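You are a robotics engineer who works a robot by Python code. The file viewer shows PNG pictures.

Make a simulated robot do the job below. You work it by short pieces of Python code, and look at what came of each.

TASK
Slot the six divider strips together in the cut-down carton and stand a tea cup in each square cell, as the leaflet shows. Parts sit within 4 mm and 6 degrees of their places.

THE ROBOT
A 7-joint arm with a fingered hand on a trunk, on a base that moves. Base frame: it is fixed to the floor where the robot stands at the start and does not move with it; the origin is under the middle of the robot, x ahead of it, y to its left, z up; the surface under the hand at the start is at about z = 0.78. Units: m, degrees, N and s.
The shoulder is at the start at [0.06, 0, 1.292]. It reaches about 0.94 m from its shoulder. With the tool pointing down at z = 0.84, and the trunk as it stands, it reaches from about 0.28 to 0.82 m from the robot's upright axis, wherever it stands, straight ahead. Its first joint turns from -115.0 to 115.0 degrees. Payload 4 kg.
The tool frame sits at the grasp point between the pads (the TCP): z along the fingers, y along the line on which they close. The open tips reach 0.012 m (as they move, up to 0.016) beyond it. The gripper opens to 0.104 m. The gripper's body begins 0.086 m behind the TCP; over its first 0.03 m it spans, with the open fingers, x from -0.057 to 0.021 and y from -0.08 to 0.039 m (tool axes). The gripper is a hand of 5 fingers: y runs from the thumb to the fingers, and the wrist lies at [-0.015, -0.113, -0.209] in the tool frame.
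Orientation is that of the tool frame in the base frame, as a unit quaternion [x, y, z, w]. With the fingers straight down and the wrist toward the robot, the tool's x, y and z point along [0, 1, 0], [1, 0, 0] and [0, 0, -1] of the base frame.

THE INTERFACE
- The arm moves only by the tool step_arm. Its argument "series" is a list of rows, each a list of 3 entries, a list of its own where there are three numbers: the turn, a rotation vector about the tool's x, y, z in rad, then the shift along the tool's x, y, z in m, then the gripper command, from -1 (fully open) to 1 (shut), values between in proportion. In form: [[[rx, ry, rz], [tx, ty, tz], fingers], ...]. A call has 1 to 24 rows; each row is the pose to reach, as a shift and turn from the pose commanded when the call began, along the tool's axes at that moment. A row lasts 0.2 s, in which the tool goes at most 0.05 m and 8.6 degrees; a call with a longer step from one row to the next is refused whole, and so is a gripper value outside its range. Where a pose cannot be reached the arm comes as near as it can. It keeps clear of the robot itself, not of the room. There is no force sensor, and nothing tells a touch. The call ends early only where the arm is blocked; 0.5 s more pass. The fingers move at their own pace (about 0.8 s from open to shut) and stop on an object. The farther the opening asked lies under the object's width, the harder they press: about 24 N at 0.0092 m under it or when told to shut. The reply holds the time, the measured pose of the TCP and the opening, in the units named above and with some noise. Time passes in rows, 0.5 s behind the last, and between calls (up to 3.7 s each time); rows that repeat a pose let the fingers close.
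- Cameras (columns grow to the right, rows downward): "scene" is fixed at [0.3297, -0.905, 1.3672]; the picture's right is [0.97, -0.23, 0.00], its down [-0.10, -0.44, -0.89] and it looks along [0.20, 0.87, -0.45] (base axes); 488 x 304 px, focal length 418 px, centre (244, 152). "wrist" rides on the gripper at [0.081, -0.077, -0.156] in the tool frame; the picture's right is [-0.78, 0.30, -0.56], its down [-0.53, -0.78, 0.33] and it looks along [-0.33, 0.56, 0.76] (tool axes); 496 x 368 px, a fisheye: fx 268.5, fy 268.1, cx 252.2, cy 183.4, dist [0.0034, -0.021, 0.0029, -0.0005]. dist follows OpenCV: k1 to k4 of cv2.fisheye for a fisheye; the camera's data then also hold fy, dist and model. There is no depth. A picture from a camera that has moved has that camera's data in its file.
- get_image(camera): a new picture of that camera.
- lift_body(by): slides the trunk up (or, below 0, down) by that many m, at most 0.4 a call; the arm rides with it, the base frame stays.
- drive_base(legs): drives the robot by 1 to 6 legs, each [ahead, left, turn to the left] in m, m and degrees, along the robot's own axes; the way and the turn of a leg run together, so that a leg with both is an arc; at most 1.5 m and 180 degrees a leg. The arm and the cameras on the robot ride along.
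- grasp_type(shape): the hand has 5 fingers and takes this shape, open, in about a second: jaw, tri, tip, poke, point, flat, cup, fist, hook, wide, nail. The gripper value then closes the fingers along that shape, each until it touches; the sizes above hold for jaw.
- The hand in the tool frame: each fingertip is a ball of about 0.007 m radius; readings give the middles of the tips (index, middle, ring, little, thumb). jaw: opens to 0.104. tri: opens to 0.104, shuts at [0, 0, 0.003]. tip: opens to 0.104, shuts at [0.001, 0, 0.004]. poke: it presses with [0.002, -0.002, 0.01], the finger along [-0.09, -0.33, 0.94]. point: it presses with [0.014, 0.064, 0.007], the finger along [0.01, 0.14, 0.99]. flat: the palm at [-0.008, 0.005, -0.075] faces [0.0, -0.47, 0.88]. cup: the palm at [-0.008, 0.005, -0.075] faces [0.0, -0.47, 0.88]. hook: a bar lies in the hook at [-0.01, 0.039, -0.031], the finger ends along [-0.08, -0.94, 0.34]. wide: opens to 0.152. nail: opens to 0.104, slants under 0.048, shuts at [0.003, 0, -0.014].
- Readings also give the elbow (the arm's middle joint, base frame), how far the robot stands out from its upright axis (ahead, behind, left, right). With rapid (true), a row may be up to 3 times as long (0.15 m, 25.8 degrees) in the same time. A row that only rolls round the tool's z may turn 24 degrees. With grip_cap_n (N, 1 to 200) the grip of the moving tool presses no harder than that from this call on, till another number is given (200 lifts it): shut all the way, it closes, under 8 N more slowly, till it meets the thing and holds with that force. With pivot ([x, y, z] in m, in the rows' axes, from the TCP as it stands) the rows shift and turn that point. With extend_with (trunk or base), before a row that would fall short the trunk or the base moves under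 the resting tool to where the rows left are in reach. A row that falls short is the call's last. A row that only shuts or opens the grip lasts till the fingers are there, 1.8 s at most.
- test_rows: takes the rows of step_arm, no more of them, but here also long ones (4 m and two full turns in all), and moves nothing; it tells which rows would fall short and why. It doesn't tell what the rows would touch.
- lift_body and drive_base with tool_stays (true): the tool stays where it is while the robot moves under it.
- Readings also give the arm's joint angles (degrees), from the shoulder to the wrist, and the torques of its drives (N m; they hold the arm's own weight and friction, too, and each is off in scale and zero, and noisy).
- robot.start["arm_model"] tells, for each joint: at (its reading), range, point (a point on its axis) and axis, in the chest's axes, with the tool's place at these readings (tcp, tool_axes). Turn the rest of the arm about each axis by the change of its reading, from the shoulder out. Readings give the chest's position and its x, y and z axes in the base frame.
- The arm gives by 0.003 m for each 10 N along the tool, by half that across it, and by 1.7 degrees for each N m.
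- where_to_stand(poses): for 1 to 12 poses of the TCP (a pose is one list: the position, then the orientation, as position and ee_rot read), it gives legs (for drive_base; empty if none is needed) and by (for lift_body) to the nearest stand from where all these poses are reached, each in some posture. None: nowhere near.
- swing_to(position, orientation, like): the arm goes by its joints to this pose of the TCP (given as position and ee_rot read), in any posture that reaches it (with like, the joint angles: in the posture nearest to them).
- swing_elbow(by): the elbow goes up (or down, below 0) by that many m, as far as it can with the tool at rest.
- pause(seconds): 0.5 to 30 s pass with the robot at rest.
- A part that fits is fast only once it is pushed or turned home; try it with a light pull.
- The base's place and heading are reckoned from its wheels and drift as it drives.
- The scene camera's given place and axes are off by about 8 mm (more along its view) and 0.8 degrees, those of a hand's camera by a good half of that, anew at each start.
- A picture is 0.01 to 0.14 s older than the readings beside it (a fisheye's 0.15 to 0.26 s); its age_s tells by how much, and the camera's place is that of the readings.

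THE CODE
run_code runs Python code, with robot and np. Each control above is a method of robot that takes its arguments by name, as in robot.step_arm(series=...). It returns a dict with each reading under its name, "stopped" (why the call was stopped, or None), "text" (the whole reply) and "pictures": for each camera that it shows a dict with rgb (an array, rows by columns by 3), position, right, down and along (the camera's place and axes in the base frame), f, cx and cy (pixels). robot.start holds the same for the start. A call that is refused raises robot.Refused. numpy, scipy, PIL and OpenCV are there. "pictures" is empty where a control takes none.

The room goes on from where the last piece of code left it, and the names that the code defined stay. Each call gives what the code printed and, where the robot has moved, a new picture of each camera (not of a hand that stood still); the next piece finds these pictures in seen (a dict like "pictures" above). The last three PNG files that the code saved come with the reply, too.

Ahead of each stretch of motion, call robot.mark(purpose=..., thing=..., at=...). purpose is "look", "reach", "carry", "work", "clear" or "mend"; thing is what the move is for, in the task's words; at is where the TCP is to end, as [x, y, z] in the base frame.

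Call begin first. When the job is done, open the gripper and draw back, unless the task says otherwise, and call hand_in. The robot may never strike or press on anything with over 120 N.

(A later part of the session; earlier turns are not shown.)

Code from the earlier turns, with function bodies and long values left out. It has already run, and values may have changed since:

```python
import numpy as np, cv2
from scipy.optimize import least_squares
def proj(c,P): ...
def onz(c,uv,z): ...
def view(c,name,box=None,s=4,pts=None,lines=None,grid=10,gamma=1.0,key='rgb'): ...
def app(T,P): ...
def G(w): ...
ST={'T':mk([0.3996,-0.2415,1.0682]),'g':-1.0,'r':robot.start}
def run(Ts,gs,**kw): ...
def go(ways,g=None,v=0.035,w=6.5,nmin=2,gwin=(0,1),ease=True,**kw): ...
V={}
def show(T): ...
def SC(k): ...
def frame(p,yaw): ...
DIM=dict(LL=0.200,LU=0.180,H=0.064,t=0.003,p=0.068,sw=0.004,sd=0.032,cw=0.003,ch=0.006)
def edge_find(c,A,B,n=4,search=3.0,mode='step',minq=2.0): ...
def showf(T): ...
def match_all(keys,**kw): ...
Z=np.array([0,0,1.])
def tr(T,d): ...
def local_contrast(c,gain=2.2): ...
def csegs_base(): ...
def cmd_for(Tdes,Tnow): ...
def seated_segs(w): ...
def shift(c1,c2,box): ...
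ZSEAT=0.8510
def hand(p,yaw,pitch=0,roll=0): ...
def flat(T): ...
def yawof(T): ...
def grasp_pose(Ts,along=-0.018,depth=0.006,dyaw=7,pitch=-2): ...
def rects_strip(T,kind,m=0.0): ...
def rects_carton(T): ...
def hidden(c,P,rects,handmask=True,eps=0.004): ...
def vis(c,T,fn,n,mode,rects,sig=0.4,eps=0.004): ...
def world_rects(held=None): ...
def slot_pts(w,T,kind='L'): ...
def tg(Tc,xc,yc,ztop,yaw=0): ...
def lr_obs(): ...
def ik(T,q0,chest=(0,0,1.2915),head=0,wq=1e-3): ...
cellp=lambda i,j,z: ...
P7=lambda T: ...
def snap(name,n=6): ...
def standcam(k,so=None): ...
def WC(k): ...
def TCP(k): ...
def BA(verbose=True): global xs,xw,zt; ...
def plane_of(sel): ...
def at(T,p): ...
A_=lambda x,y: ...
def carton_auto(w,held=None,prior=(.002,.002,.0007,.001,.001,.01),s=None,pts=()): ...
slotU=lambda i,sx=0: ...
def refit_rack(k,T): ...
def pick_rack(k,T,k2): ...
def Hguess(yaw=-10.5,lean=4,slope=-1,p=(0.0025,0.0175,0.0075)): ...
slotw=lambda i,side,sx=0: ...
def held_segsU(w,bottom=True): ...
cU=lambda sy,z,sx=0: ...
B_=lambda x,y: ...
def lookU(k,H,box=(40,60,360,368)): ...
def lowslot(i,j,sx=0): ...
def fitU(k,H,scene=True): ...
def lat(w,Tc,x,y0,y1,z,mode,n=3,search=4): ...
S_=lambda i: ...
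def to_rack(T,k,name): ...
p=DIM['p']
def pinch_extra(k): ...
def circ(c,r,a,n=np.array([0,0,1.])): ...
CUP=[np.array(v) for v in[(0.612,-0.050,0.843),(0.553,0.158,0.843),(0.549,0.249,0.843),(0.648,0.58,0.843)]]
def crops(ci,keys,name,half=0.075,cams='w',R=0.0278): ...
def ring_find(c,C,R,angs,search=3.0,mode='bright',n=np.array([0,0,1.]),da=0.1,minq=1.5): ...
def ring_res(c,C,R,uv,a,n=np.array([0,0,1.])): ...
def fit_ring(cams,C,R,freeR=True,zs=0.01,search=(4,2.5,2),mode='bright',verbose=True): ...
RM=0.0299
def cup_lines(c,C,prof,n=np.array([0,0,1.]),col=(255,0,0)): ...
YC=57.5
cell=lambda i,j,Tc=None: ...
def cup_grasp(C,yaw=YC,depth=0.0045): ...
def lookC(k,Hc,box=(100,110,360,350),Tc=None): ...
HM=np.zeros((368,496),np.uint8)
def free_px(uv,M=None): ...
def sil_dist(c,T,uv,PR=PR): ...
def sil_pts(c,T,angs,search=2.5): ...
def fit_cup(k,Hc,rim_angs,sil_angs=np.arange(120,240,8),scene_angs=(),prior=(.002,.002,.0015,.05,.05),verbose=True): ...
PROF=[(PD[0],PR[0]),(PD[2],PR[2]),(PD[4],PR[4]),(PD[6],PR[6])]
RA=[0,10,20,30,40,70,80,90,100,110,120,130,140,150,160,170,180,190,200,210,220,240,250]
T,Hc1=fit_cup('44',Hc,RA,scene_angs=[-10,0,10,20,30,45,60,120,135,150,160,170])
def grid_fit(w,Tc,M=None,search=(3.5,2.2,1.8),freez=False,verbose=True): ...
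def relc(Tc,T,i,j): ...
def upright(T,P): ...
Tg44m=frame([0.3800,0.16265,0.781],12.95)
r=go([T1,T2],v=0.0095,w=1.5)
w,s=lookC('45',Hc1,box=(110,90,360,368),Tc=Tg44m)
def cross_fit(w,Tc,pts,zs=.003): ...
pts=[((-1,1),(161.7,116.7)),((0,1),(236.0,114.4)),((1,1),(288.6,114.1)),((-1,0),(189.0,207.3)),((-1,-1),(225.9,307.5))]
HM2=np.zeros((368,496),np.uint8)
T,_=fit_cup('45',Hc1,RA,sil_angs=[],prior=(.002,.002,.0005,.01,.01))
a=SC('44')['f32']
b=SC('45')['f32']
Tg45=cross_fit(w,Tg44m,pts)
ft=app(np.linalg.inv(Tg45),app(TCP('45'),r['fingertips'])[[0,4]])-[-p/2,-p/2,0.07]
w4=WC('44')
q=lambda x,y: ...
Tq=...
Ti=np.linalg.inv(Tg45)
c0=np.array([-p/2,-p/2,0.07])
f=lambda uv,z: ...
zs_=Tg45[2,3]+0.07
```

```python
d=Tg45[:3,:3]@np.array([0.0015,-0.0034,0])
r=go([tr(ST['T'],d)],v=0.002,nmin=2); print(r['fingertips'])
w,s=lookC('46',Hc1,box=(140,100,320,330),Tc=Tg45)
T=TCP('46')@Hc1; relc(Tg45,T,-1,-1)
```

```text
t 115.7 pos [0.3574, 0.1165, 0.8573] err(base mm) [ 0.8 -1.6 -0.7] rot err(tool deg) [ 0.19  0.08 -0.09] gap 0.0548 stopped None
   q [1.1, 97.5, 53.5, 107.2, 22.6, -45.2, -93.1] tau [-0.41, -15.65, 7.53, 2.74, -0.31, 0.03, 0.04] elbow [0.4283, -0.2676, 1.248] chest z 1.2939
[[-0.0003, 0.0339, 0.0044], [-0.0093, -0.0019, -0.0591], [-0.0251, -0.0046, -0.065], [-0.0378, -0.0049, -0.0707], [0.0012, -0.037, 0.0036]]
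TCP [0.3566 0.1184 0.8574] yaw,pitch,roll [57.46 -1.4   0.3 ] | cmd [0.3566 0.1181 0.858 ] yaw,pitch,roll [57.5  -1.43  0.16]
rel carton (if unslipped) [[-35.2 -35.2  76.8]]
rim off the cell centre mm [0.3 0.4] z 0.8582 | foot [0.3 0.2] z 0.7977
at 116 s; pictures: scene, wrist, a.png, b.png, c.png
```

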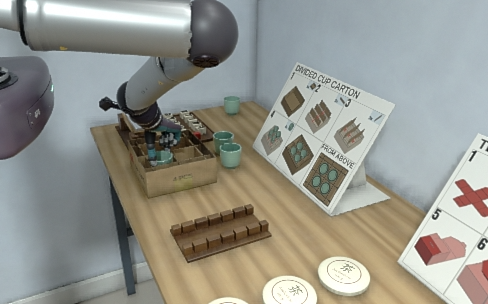

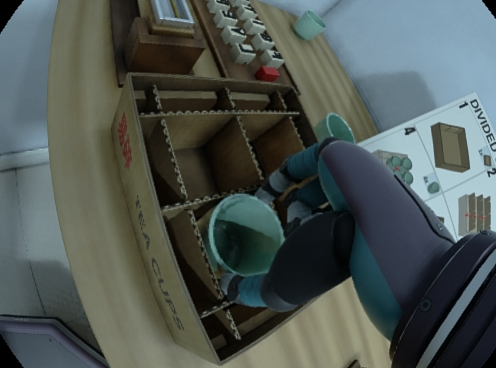

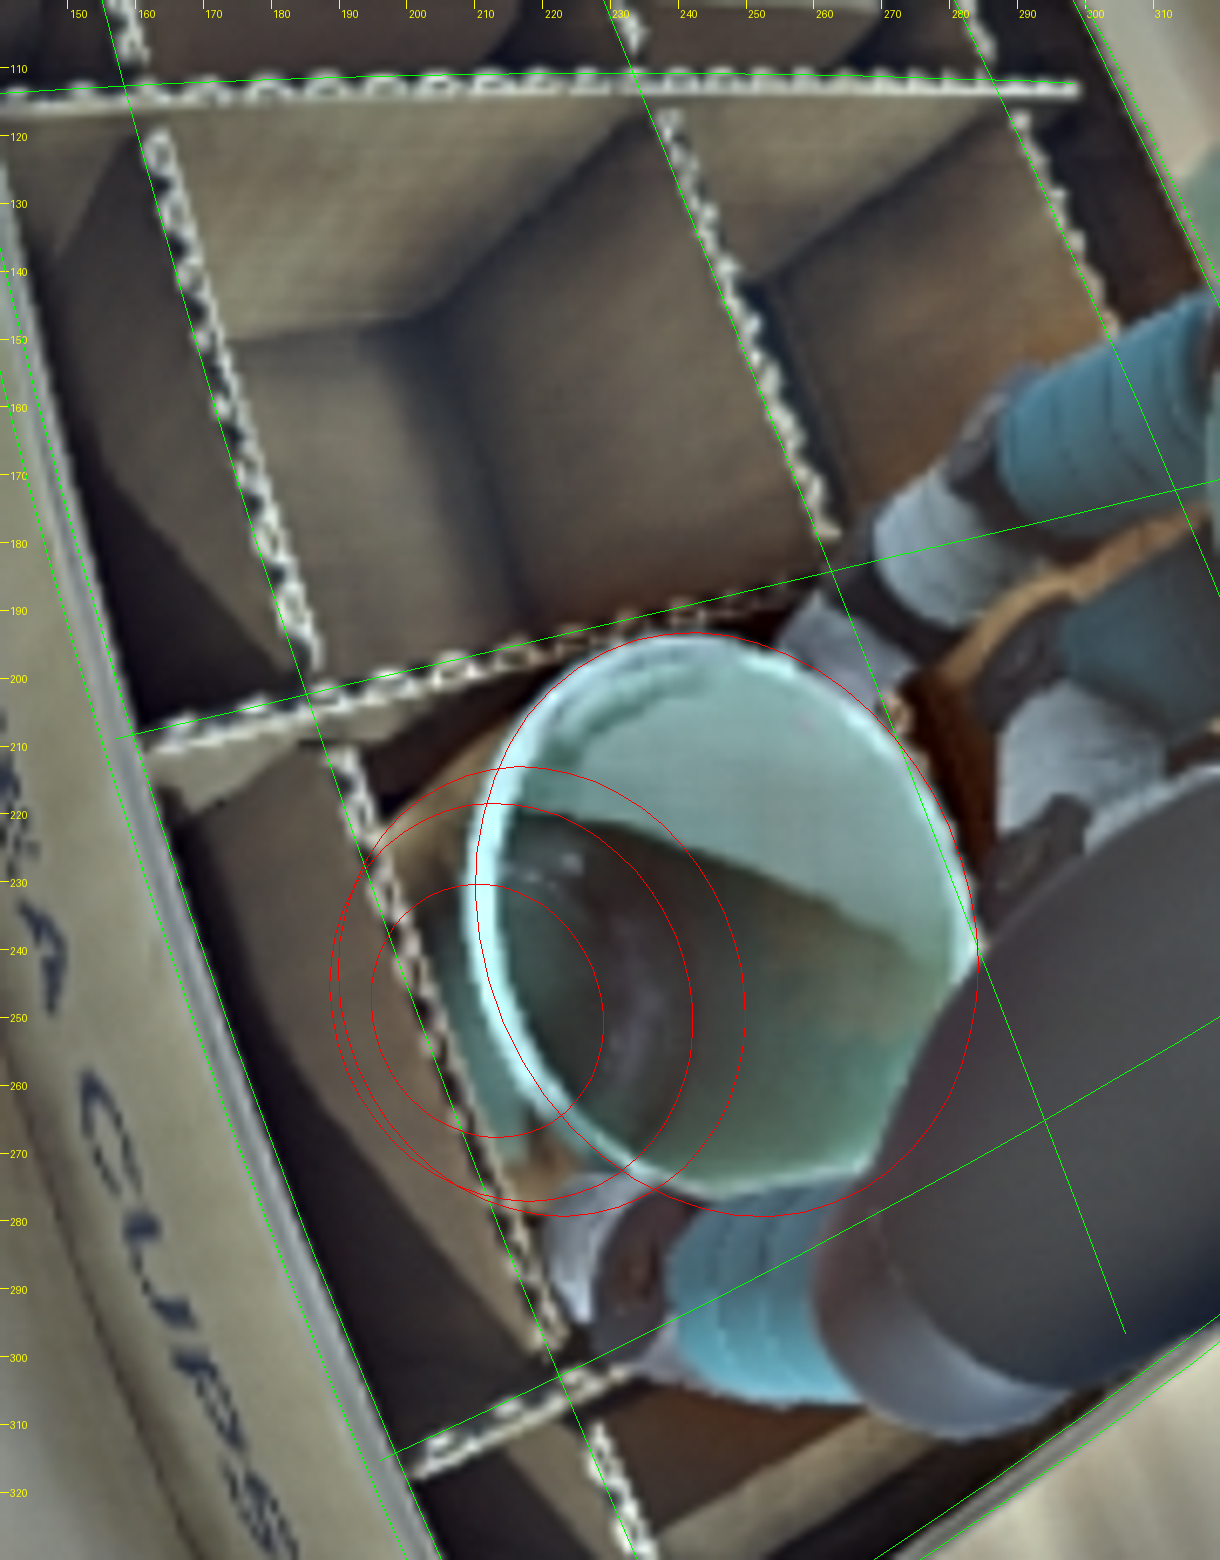

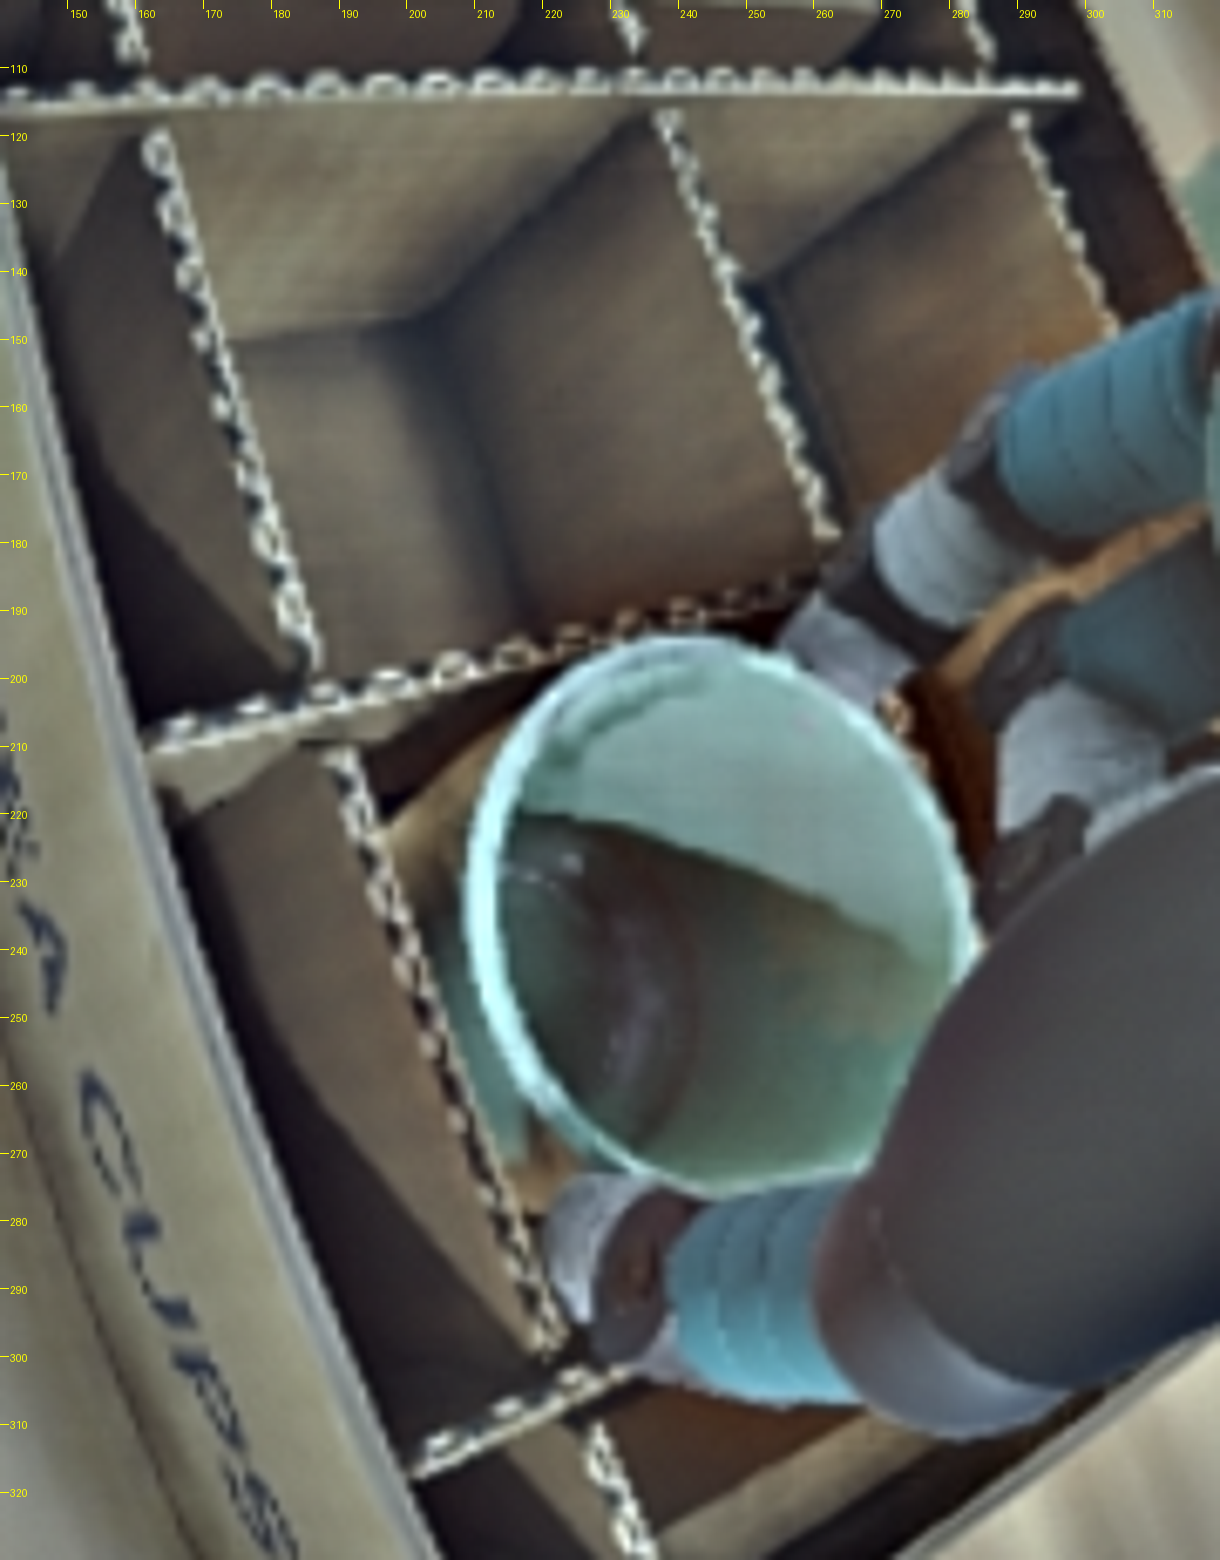

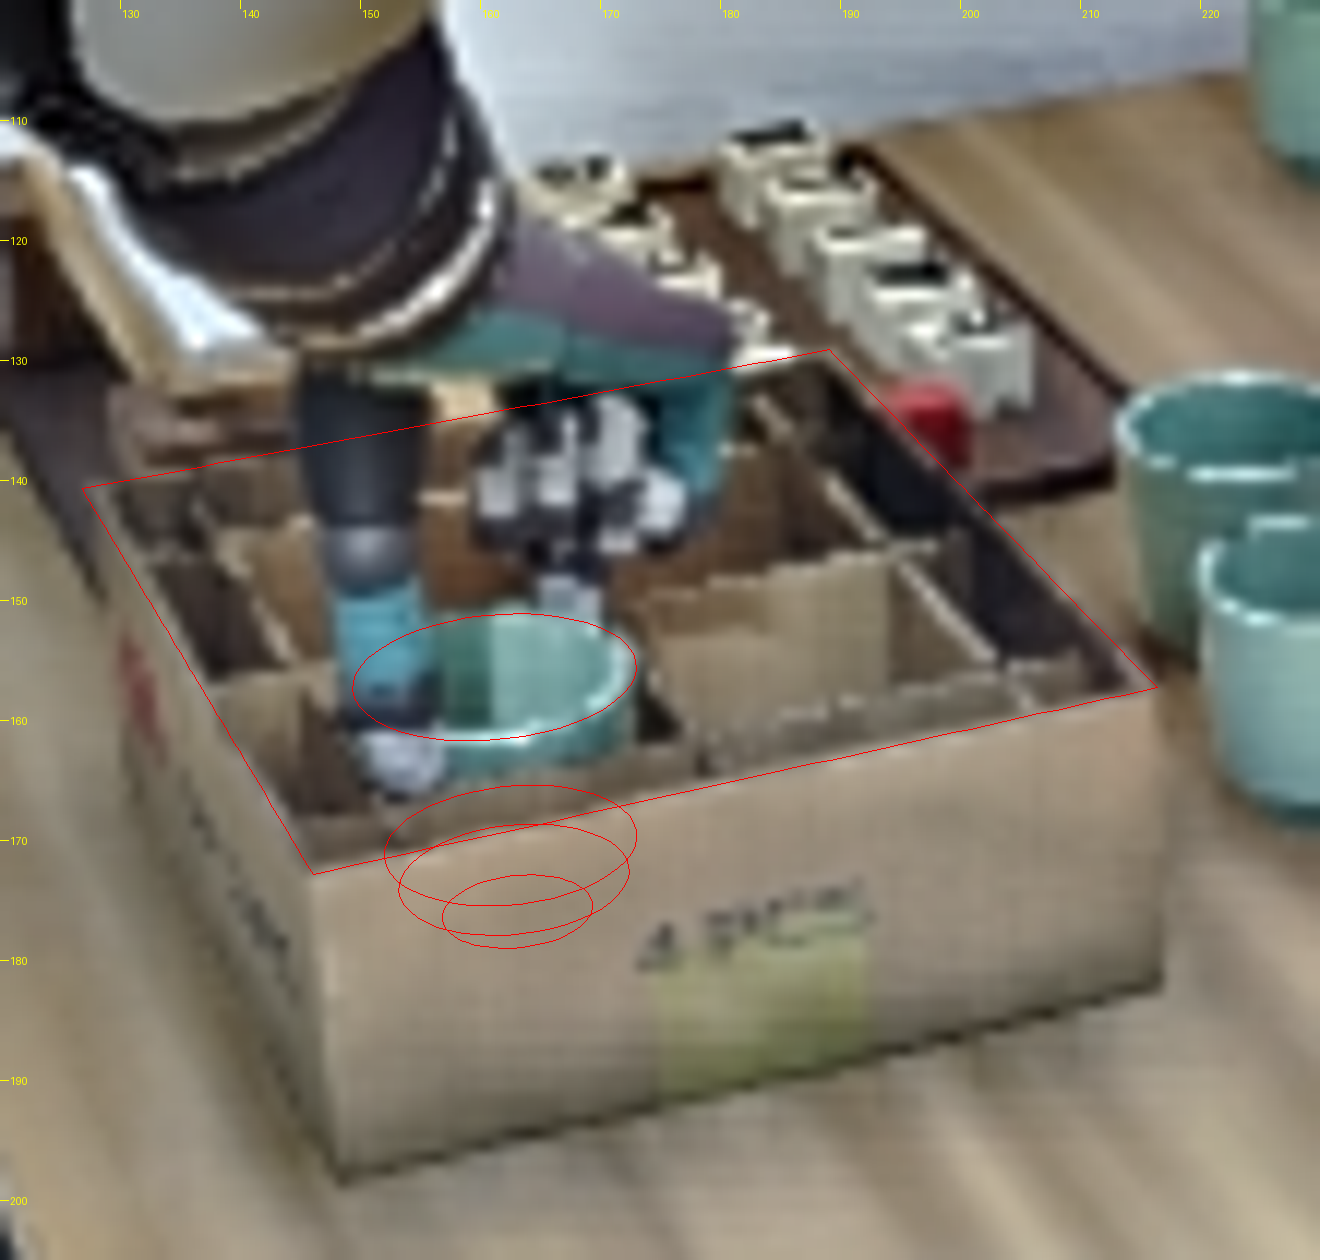

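```python
robot.mark(purpose='clear',thing='first tea cup',at=[float(a) for a in ST['T'][:3,3]])
r=run([ST['T'].copy()],[G(0.064)]); print(r['fingertips'])
w,s=lookC('47',None,box=(140,100,320,330),Tc=Tg45)
```

```text
t 117.1 pos [0.3574, 0.1168, 0.8574] err(base mm) [ 0.8 -1.3 -0.6] rot err(tool deg) [ 0.08  0.11 -0.09] gap 0.0634 stopped None
   q [1.1, 97.5, 53.5, 107.2, 22.6, -45.1, -93.1] tau [-0.5, -14.91, 6.72, 2.89, -0.06, -0.11, 0.03] elbow [0.4283, -0.2676, 1.248] chest z 1.294
[[-0.0005, 0.0357, 0.0041], [-0.0093, -0.0019, -0.0591], [-0.0251, -0.0046, -0.065], [-0.0378, -0.0049, -0.0707], [0.0005, -0.0403, 0.0036]]
TCP [0.357  0.1186 0.8579] yaw,pitch,roll [57.5  -1.48  0.27] | cmd [0.3566 0.1181 0.858 ] yaw,pitch,roll [57.5  -1.43  0.16]
at 117 s; pictures: scene, wrist, a.png, b.png, c.png
```

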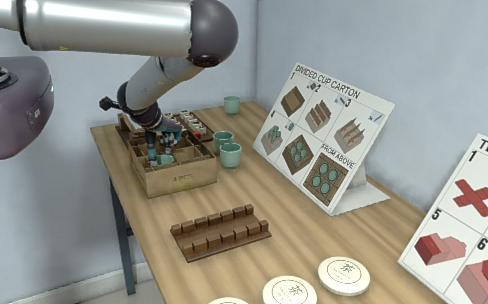

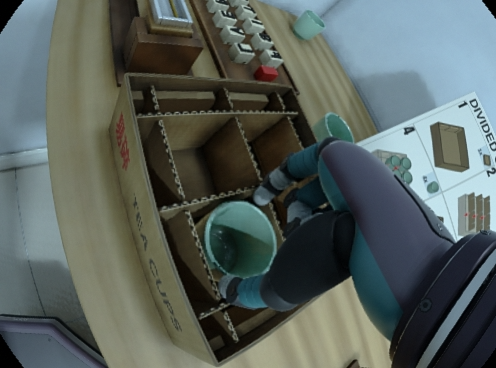

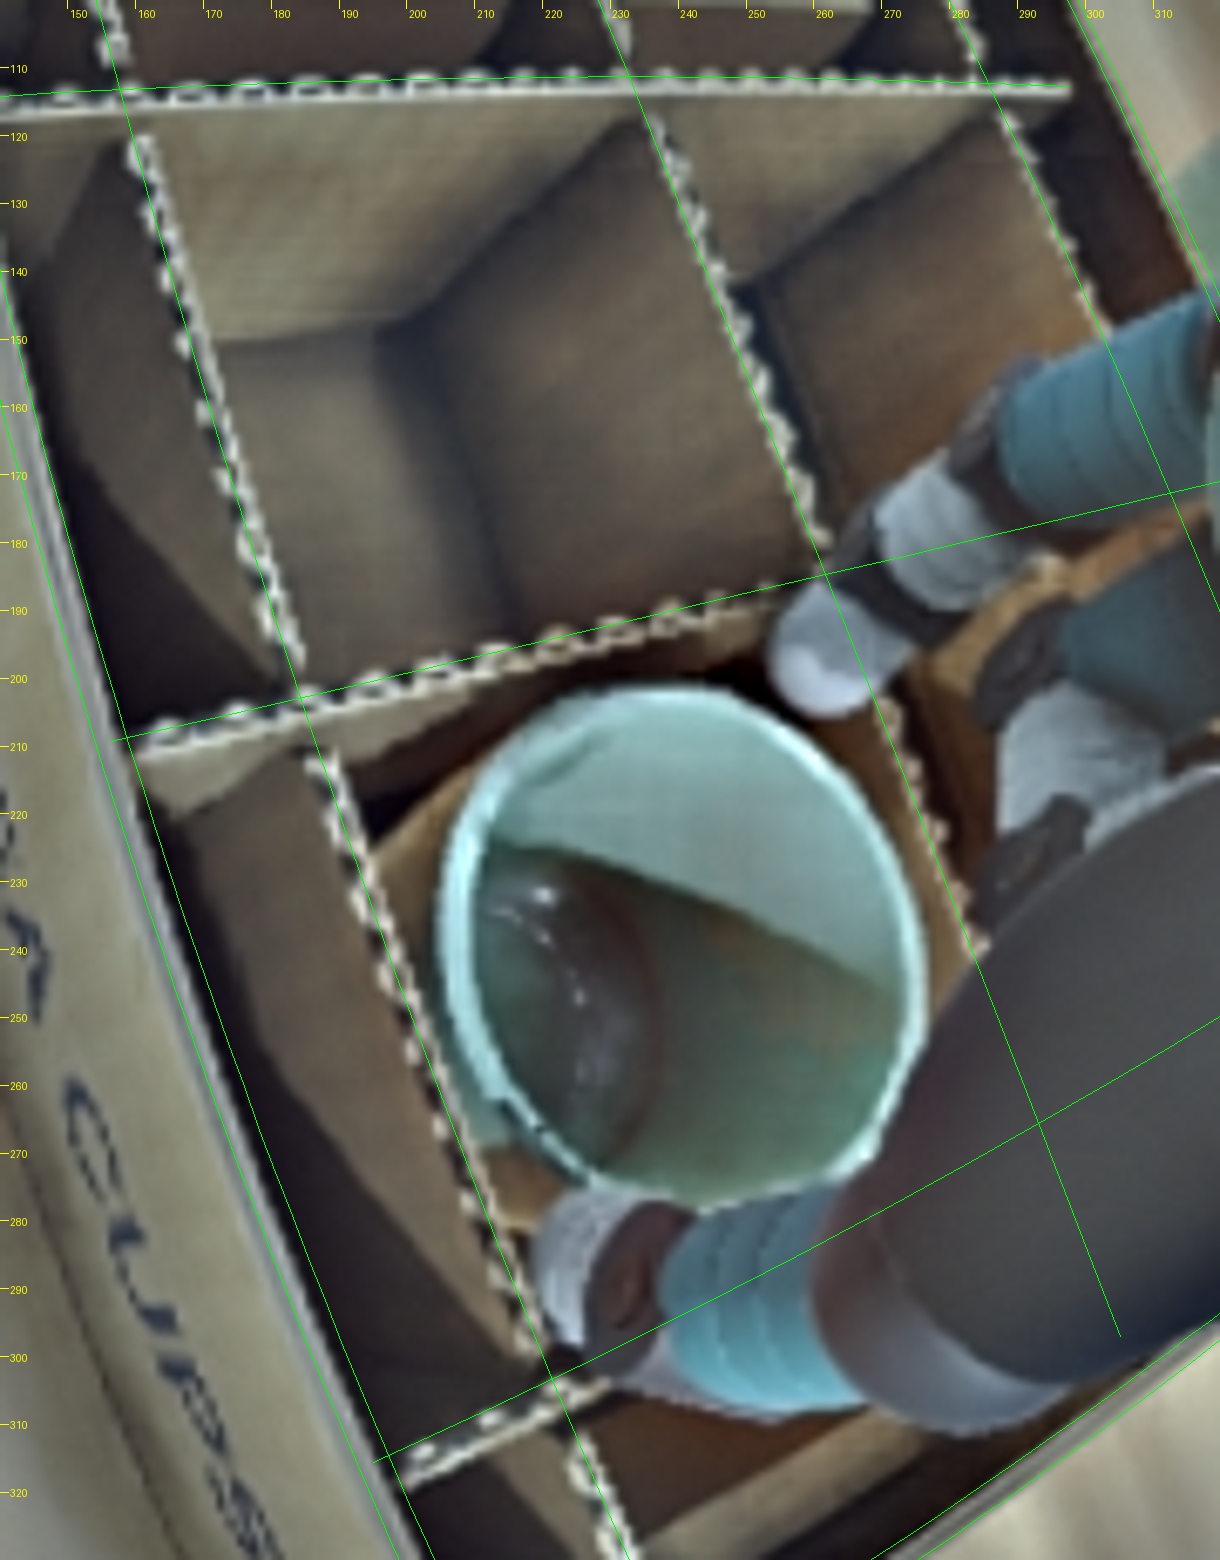

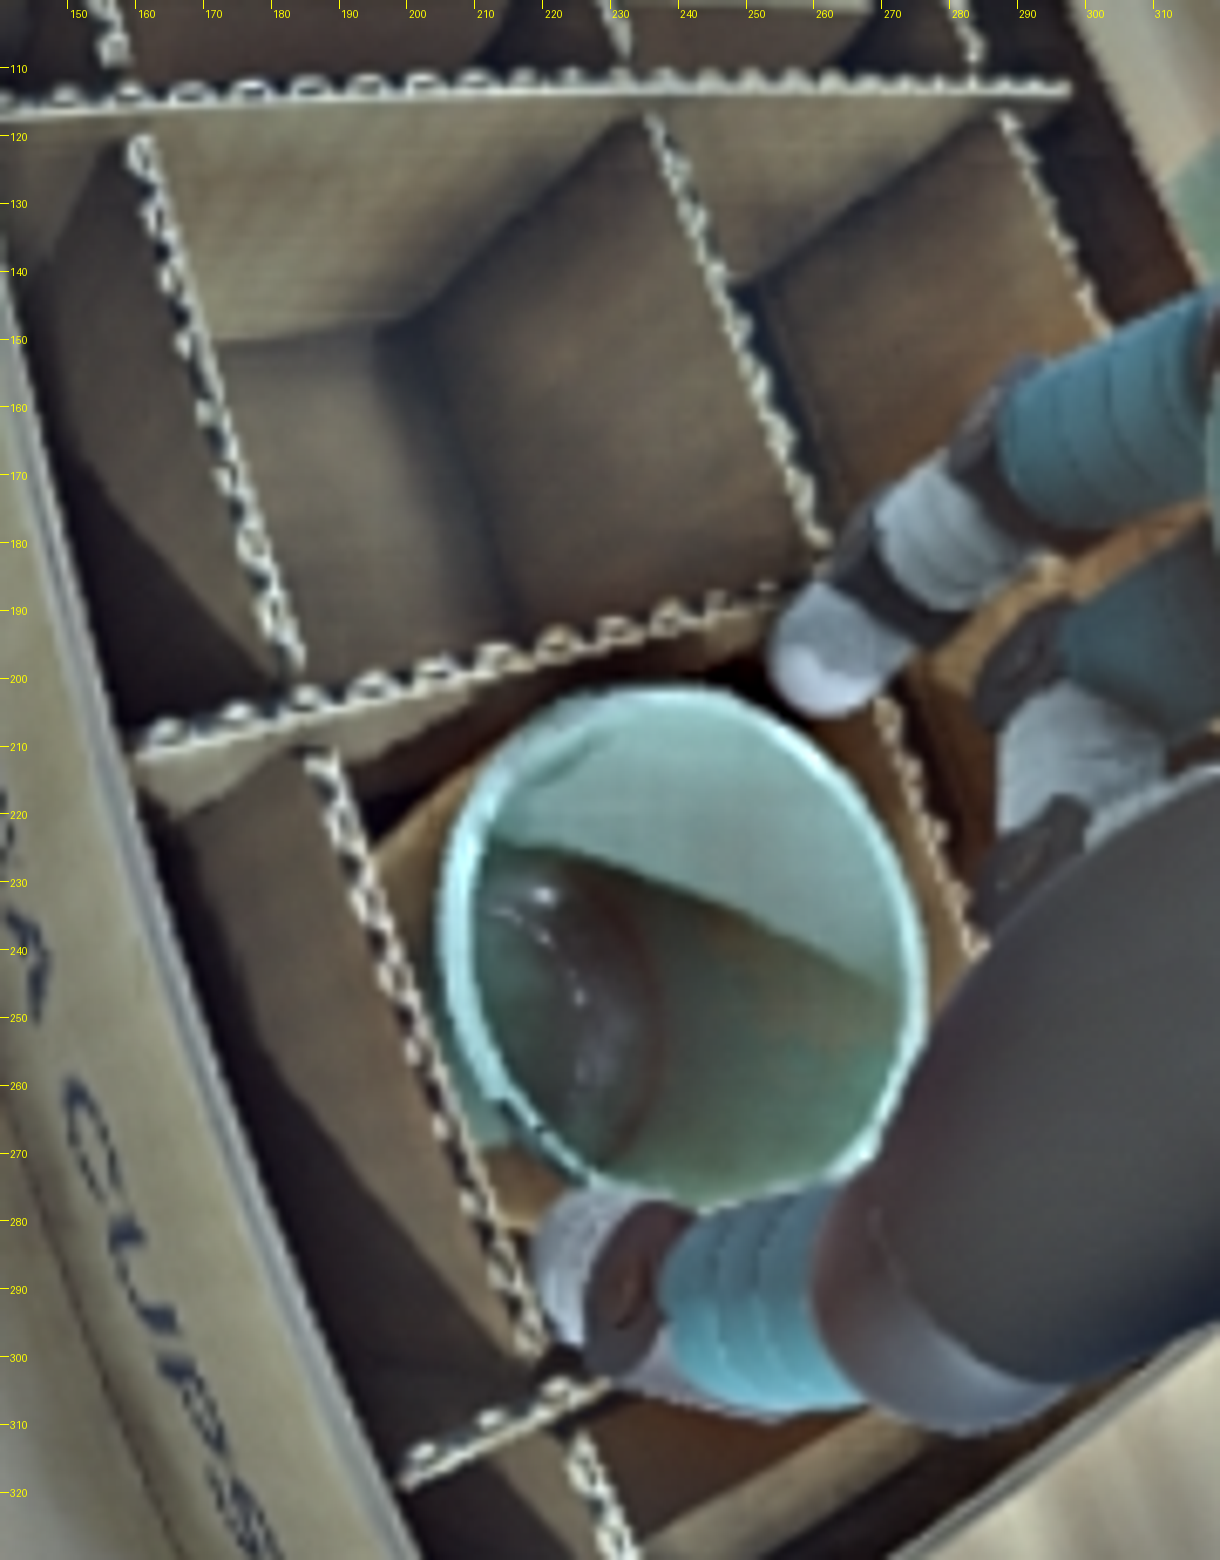

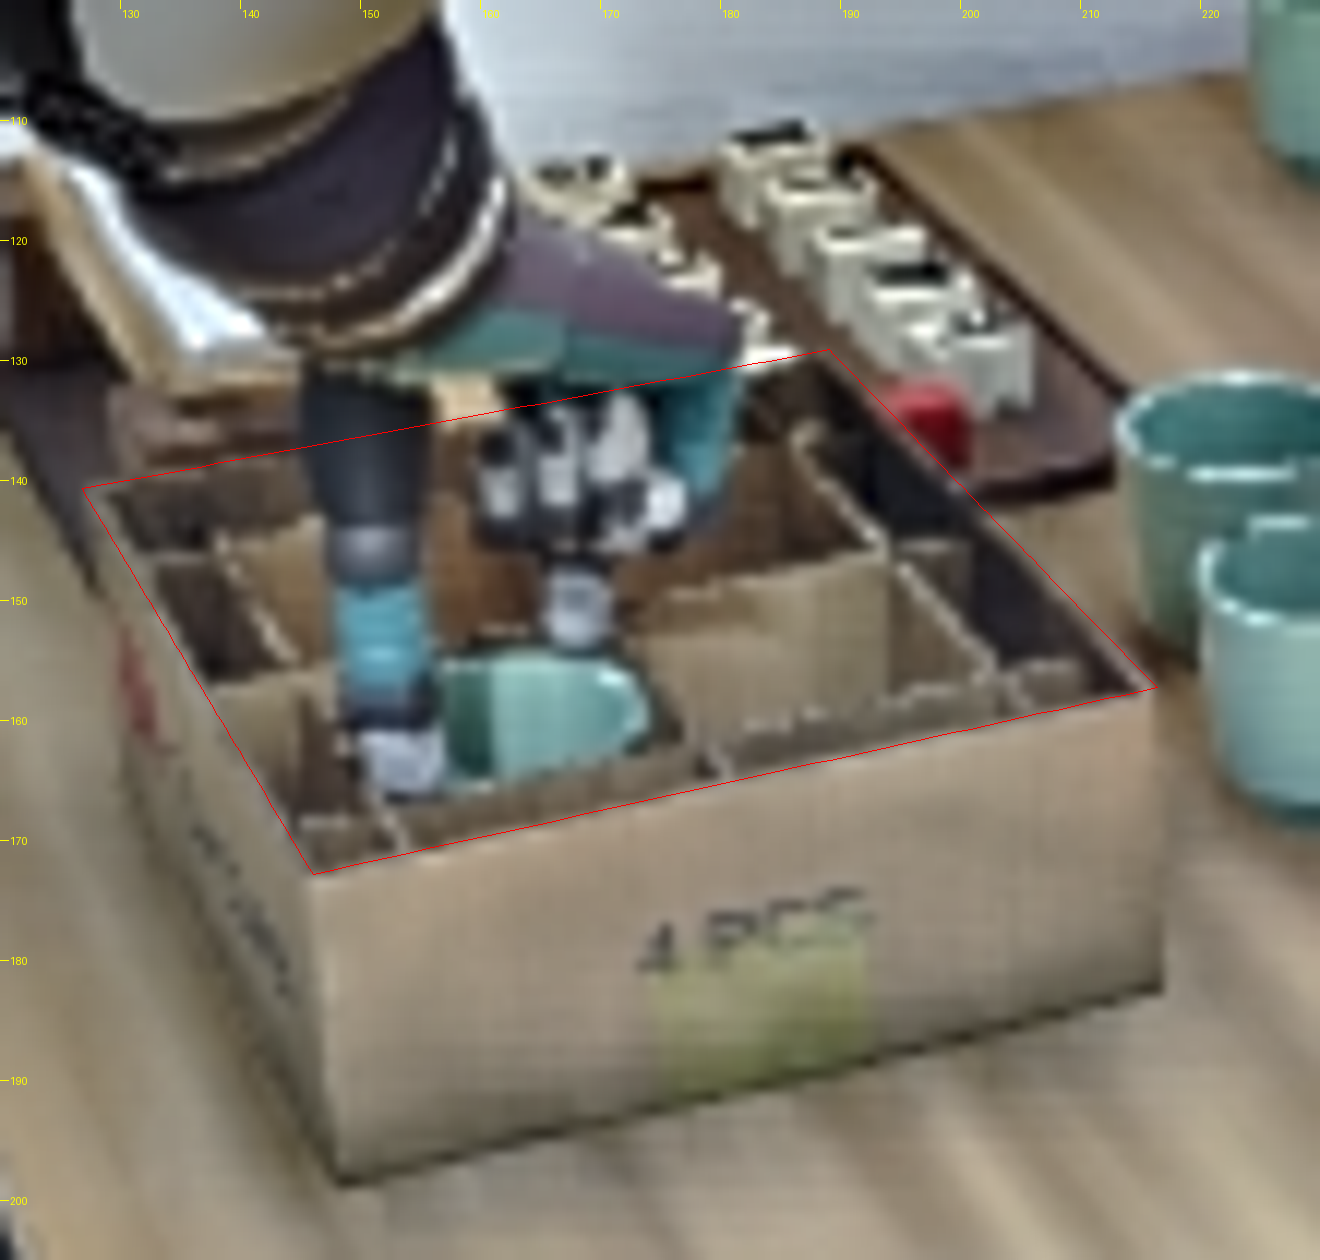

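```python
def grid_fit(w,Tc,M=None,search=(3.5,2.2,1.8),zs=0.001,verbose=True):
    p=DIM['p']; z=ZSEAT-Tc[2,3]; S=[]
    e=np.linspace(.007,p-.007,5); iv=list(zip(e[:-1],e[1:]))+[(p+.007,p+.018)]; iv+=[(-b,-a) for a,b in iv]
    for i in(-1,0,1):
        for a,b in iv:
            for nm,A,B in[('L',[i*p,a,z],[i*p,b,z]),('U',[a,i*p,z],[b,i*p,z])]:
                if free_px(proj(w,app(Tc,np.array(A)+np.linspace(0,1,5)[:,None]*(np.array(B)-A))),M): S.append((nm,i,round((a+b)/2*1000),A,B))
    x=np.zeros(4); z0=Tc[2,3]; Tx=lambda x:tr(Tc@frame([x[0],x[1],0],np.degrees(x[2])),x[3]*Z)
    for sr in search:
        T=Tx(x); ob=[(nm,i,m,uv) for nm,i,m,A,B in S for uv,t,q in edge_find(w,*app(T,[A,B]),n=1,search=sr,mode='tex',minq=0.3)]
        def f(x):
            T=Tx(x); Ti=np.linalg.inv(T)
            return np.r_[[(app(Ti,onz(w,uv,T[2,3]+z))[0][0 if nm=='L' else 1]-i*p)/0.0006 for nm,i,m,uv in ob],x/[.005,.005,.02,zs]]
        sol=least_squares(f,x,loss='soft_l1',x_scale=1e-3); x=sol.x
    out={}
    for (nm,i,m,uv),e in zip(ob,sol.fun): out.setdefault(nm+str(i),[]).append((m,round(float(e*.6),1)))
    if verbose:
        print('grid',showf(Tx(x)))
        for k_ in sorted(out): print('   ',k_,sorted(out[k_]))
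    return Tx(x)
TgB=frame([0.3816,0.1590,0.781],12.85)
Tg47=grid_fit(w,TgB,HM2)
def seated(w,Tc,i,j,angs,zs=0.002):
    C0=cell(i,j,Tc); C0[2]=Tc[2,3]+0.065
    C,_=fit_ring([(w,np.radians(angs))],C0,RM,freeR=False,zs=zs,search=(3.5,2.2,1.8))
    q=(app(np.linalg.inv(Tc),C)[0]-[i*p/2,j*p/2,0.07])*1000; print((i,j),'rim off the cell centre, and under the strip tops, mm',np.round(q,1)); return C
C=seated(w,Tg47,-1,-1,list(range(-20,215,10))+[250,260,310,320,330])
view(local_contrast(w,1.8),'a.png',(170,170,310,320),10,lines=cup_lines(w,C,PROF[:1]))
for k in('44','45','46'): _=grid_fit(WC(k),TgB if k!='44' else Tq,HM2 if k!='44' else HM); relc(_,TCP(k)@Hc1,-1,-1)
```

```text
grid [0.3807 0.158  0.7834] yaw, lean(about y), slope(about x) [12.49  0.    0.  ]
    L-1 [(-84, 0.3), (-57, -0.3), (-43, -0.7), (-28, -0.4), (-14, -0.3), (14, -0.2), (28, -0.5), (43, -0.5), (57, -0.3), (84, -0.2)]
    L0 [(14, 1.6), (28, 1.5), (43, 1.4), (57, 1.3), (84, 1.8)]
    L1 [(57, -0.3), (84, -0.1)]
    U-1 [(-84, 0.3)]
    U0 [(-84, 0.4), (-57, 0.2), (-43, 0.6)]
    U1 [(-84, -0.8), (-57, -1.1), (-43, -0.8), (-28, -0.4), (-14, -0.1), (14, -0.1), (28, 0.1), (43, 0.2), (57, 0.2), (84, 0.3)]
[0.357  0.1161 0.8471 0.0299] sd [0.45 0.2  0.6  0.05] n 26 rms px [0.52]
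(-1, -1) rim off the cell centre, and under the strip tops, mm [ 3.3 -0.2 -6.3]
grid [0.38   0.1624 0.7821] yaw, lean(about y), slope(about x) [12.95  0.    0.  ]
    L-1 [(-84, -0.3), (-57, -0.2), (-43, -0.3), (-28, -0.2), (-14, -0.1), (14, -0.2), (28, -0.4), (43, -0.2), (57, -0.3), (84, 0.2)]
    L0 [(28, 0.4), (43, 0.7), (57, 0.7), (84, 1.2)]
    L1 [(43, -0.1), (57, -0.1), (84, 0.1)]
    U-1 [(-84, 0.0), (-57, 0.1)]
    U0 [(-84, 0.1), (-57, -0.1), (-43, 0.4)]
    U1 [(-84, -0.9), (-57, -0.6), (-43, -0.5), (-28, -0.2), (-14, -0.3), (14, 0.2), (28, 0.0), (43, 0.4), (57, 0.5), (84, 0.4)]
rim off the cell centre mm [ 3.6 -1.5] z 0.929 | foot [ 2.7 -2.6] z 0.8686
grid [0.3801 0.1594 0.7834] yaw, lean(about y), slope(about x) [12.54  0.    0.  ]
    L-1 [(-84, 0.4), (-57, -0.3), (-43, -0.5), (-28, -0.3), (-14, -0.1), (14, -0.1), (28, -0.5), (43, -0.4), (57, -0.5), (84, -0.3)]
    L0 [(28, 1.0), (43, 1.2), (57, 0.9), (84, 1.6)]
    L1 [(57, 0.0), (84, 0.0)]
    U-1 [(-84, 0.7)]
    U0 [(-84, 0.4), (-57, 0.5)]
    U1 [(-84, -0.5), (-57, -0.8), (-43, -0.6), (-28, -0.5), (-14, -0.3), (14, -0.1), (28, 0.0), (43, 0.2), (57, 0.4), (84, 0.4)]
rim off the cell centre mm [0.7 3.8] z 0.8584 | foot [0.7 3.6] z 0.7979
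grid [0.382  0.1581 0.7833] yaw, lean(about y), slope(about x) [12.44  0.    0.  ]
    L-1 [(-84, 0.2), (-57, -0.3), (-43, -0.5), (-28, -0.3), (-14, -0.1), (14, -0.2), (28, -0.4), (43, -0.4), (57, -0.5), (84, -0.2)]
    L0 [(14, 0.8), (28, 0.9), (43, 0.9), (57, 1.0), (84, 1.2)]
    L1 [(57, 0.1), (84, -0.4)]
    U-1 [(-84, 0.7)]
    U0 [(-84, 0.3), (-57, 0.3)]
    U1 [(-84, -0.6), (-57, -0.9), (-43, -0.7), (-28, -0.6), (-14, -0.2), (14, 0.2), (28, 0.3), (43, 0.5), (57, 0.5), (84, -0.3)]
rim off the cell centre mm [0.6 1.6] z 0.8582 | foot [0.6 1.5] z 0.7977
at 117 s; pictures: a.png
```

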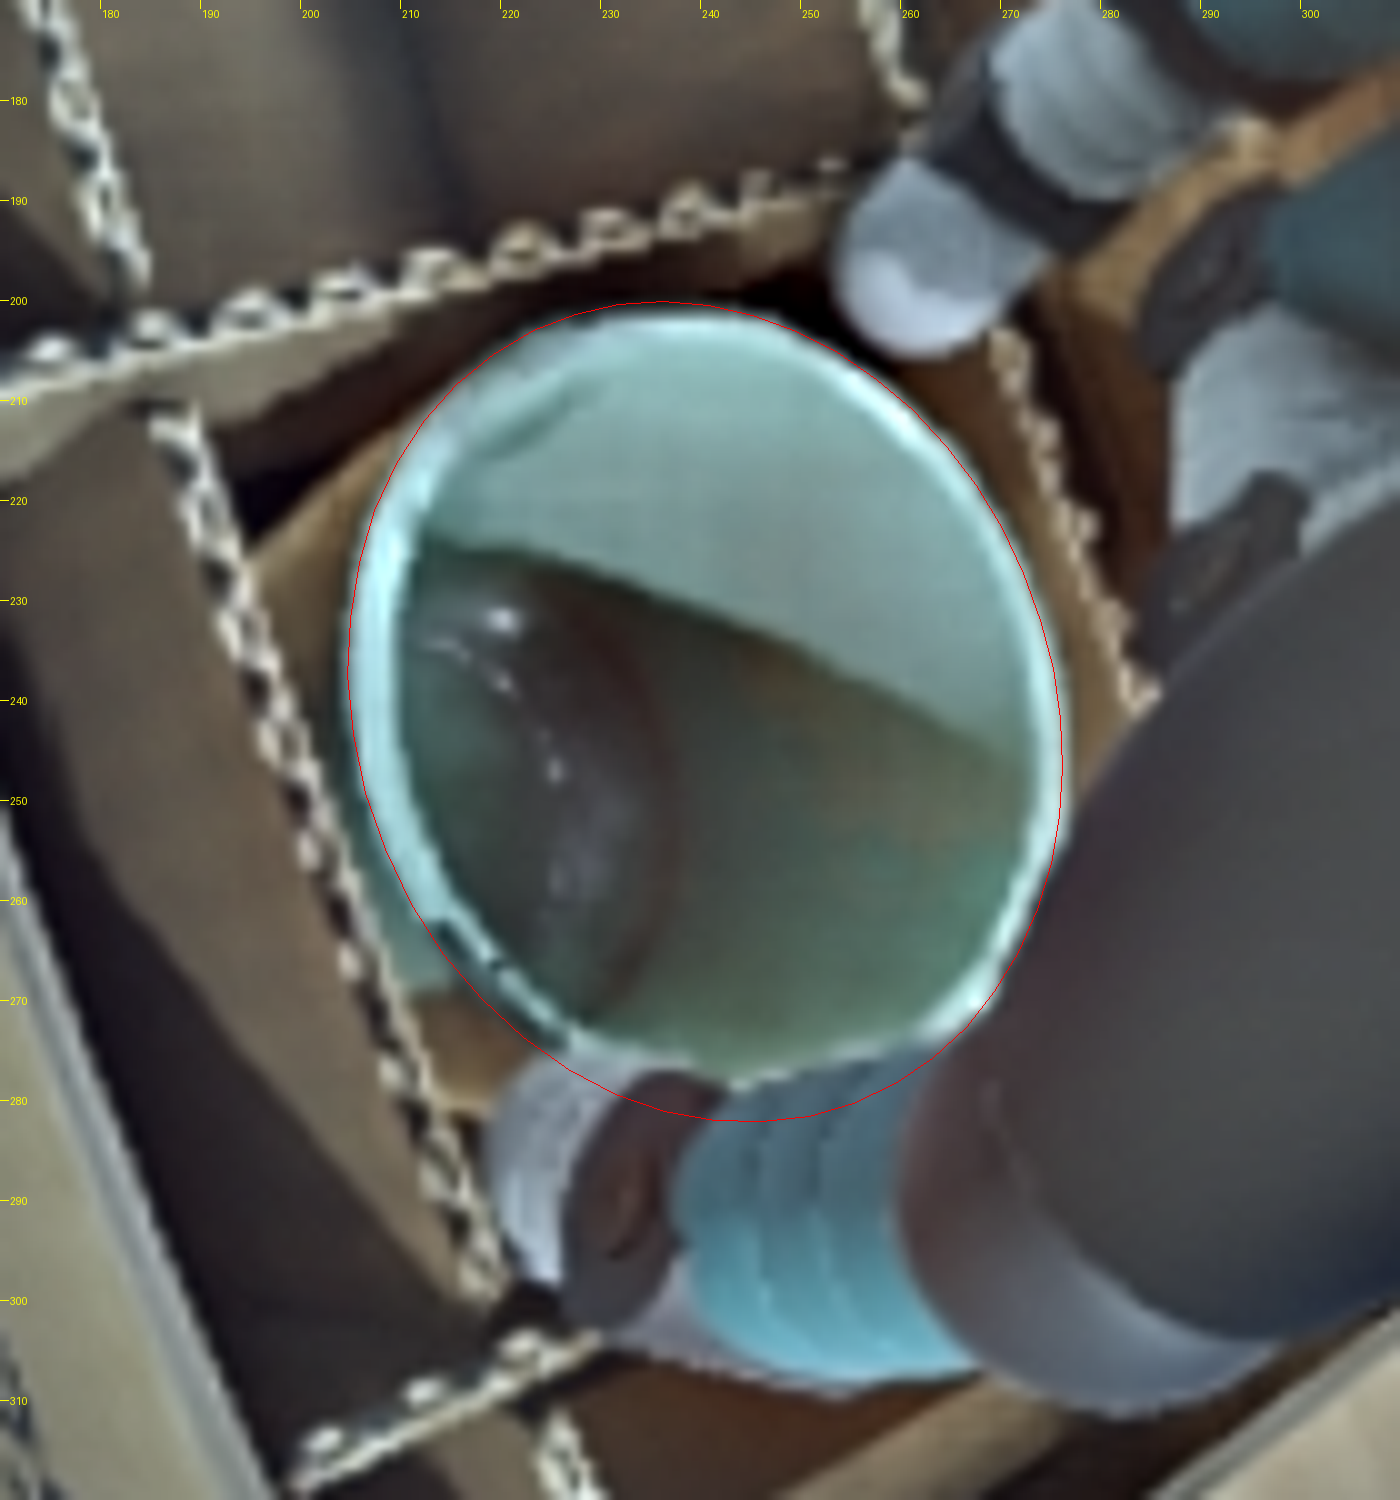

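```python
def to_cup(ci,k,name,yaw=YC,zh=0.874):
    T0=ST['T'].copy(); Th=hand([CUP[ci][0],CUP[ci][1],zh],yaw); d=Th[:3,3]-T0[:3,3]; d[2]=0
    robot.mark(purpose='reach',thing=name,at=[float(CUP[ci][0]),float(CUP[ci][1]),0.841])
    ways=[tr(T0,0.018*Z),hand(T0[:3,3]+0.18*d+0.038*Z,yaw),hand(T0[:3,3]+0.7*d+0.036*Z,yaw),Th]
    r=go(ways,g=G(0.084),v=0.034,gwin=(0.35,0.9)); print(r['fingertips'])
    w,s=snap(k); match_all(['w'+k]); BA(False); w,s=WC(k),SC(k); print(show(TCP(k)),'|',show(ST['T']))
    C,_=fit_ring([w],CUP[ci],RM,freeR=False,zs=0.001)
    view(local_contrast(w,1.5),'a.png',(20,60,340,350),5,lines=cup_lines(w,C,PROF)); view(local_contrast(s,1.5),'b.png',(120,90,270,205),10)
    return C
Cn=to_cup(1,'48','second tea cup')
```

```text
t 119.5 pos [0.5556, 0.1585, 0.8736] err(base mm) [ 1.  -2.2 -0.4] rot err(tool deg) [ 0.21  0.3  -0.23] gap 0.0857 stopped None
   q [-13.3, 83.2, 38.3, 72.2, 81.3, -11.1, -132.6] tau [-1.36, -20.83, 5.8, -2.66, 0.14, 0.59, 0.08] elbow [0.4206, -0.1781, 1.332] chest z 1.291
[[0.0, 0.0483, 0.004], [-0.0089, -0.0034, -0.0473], [-0.0254, -0.0068, -0.0548], [-0.036, -0.0076, -0.0616], [-0.0003, -0.0498, 0.0024]]
w48 21; 
[0.5532 0.1602 0.874 ] yaw,pitch,roll [57.69  0.13  0.21] | [0.5546 0.1607 0.874 ] yaw,pitch,roll [57.5  0.   0. ]
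[0.5561 0.1611 0.8407 0.0299] sd [0.31 0.12 0.51 0.05] n 24 rms px [0.36]
at 120 s; pictures: scene, wrist, a.png, b.png
```

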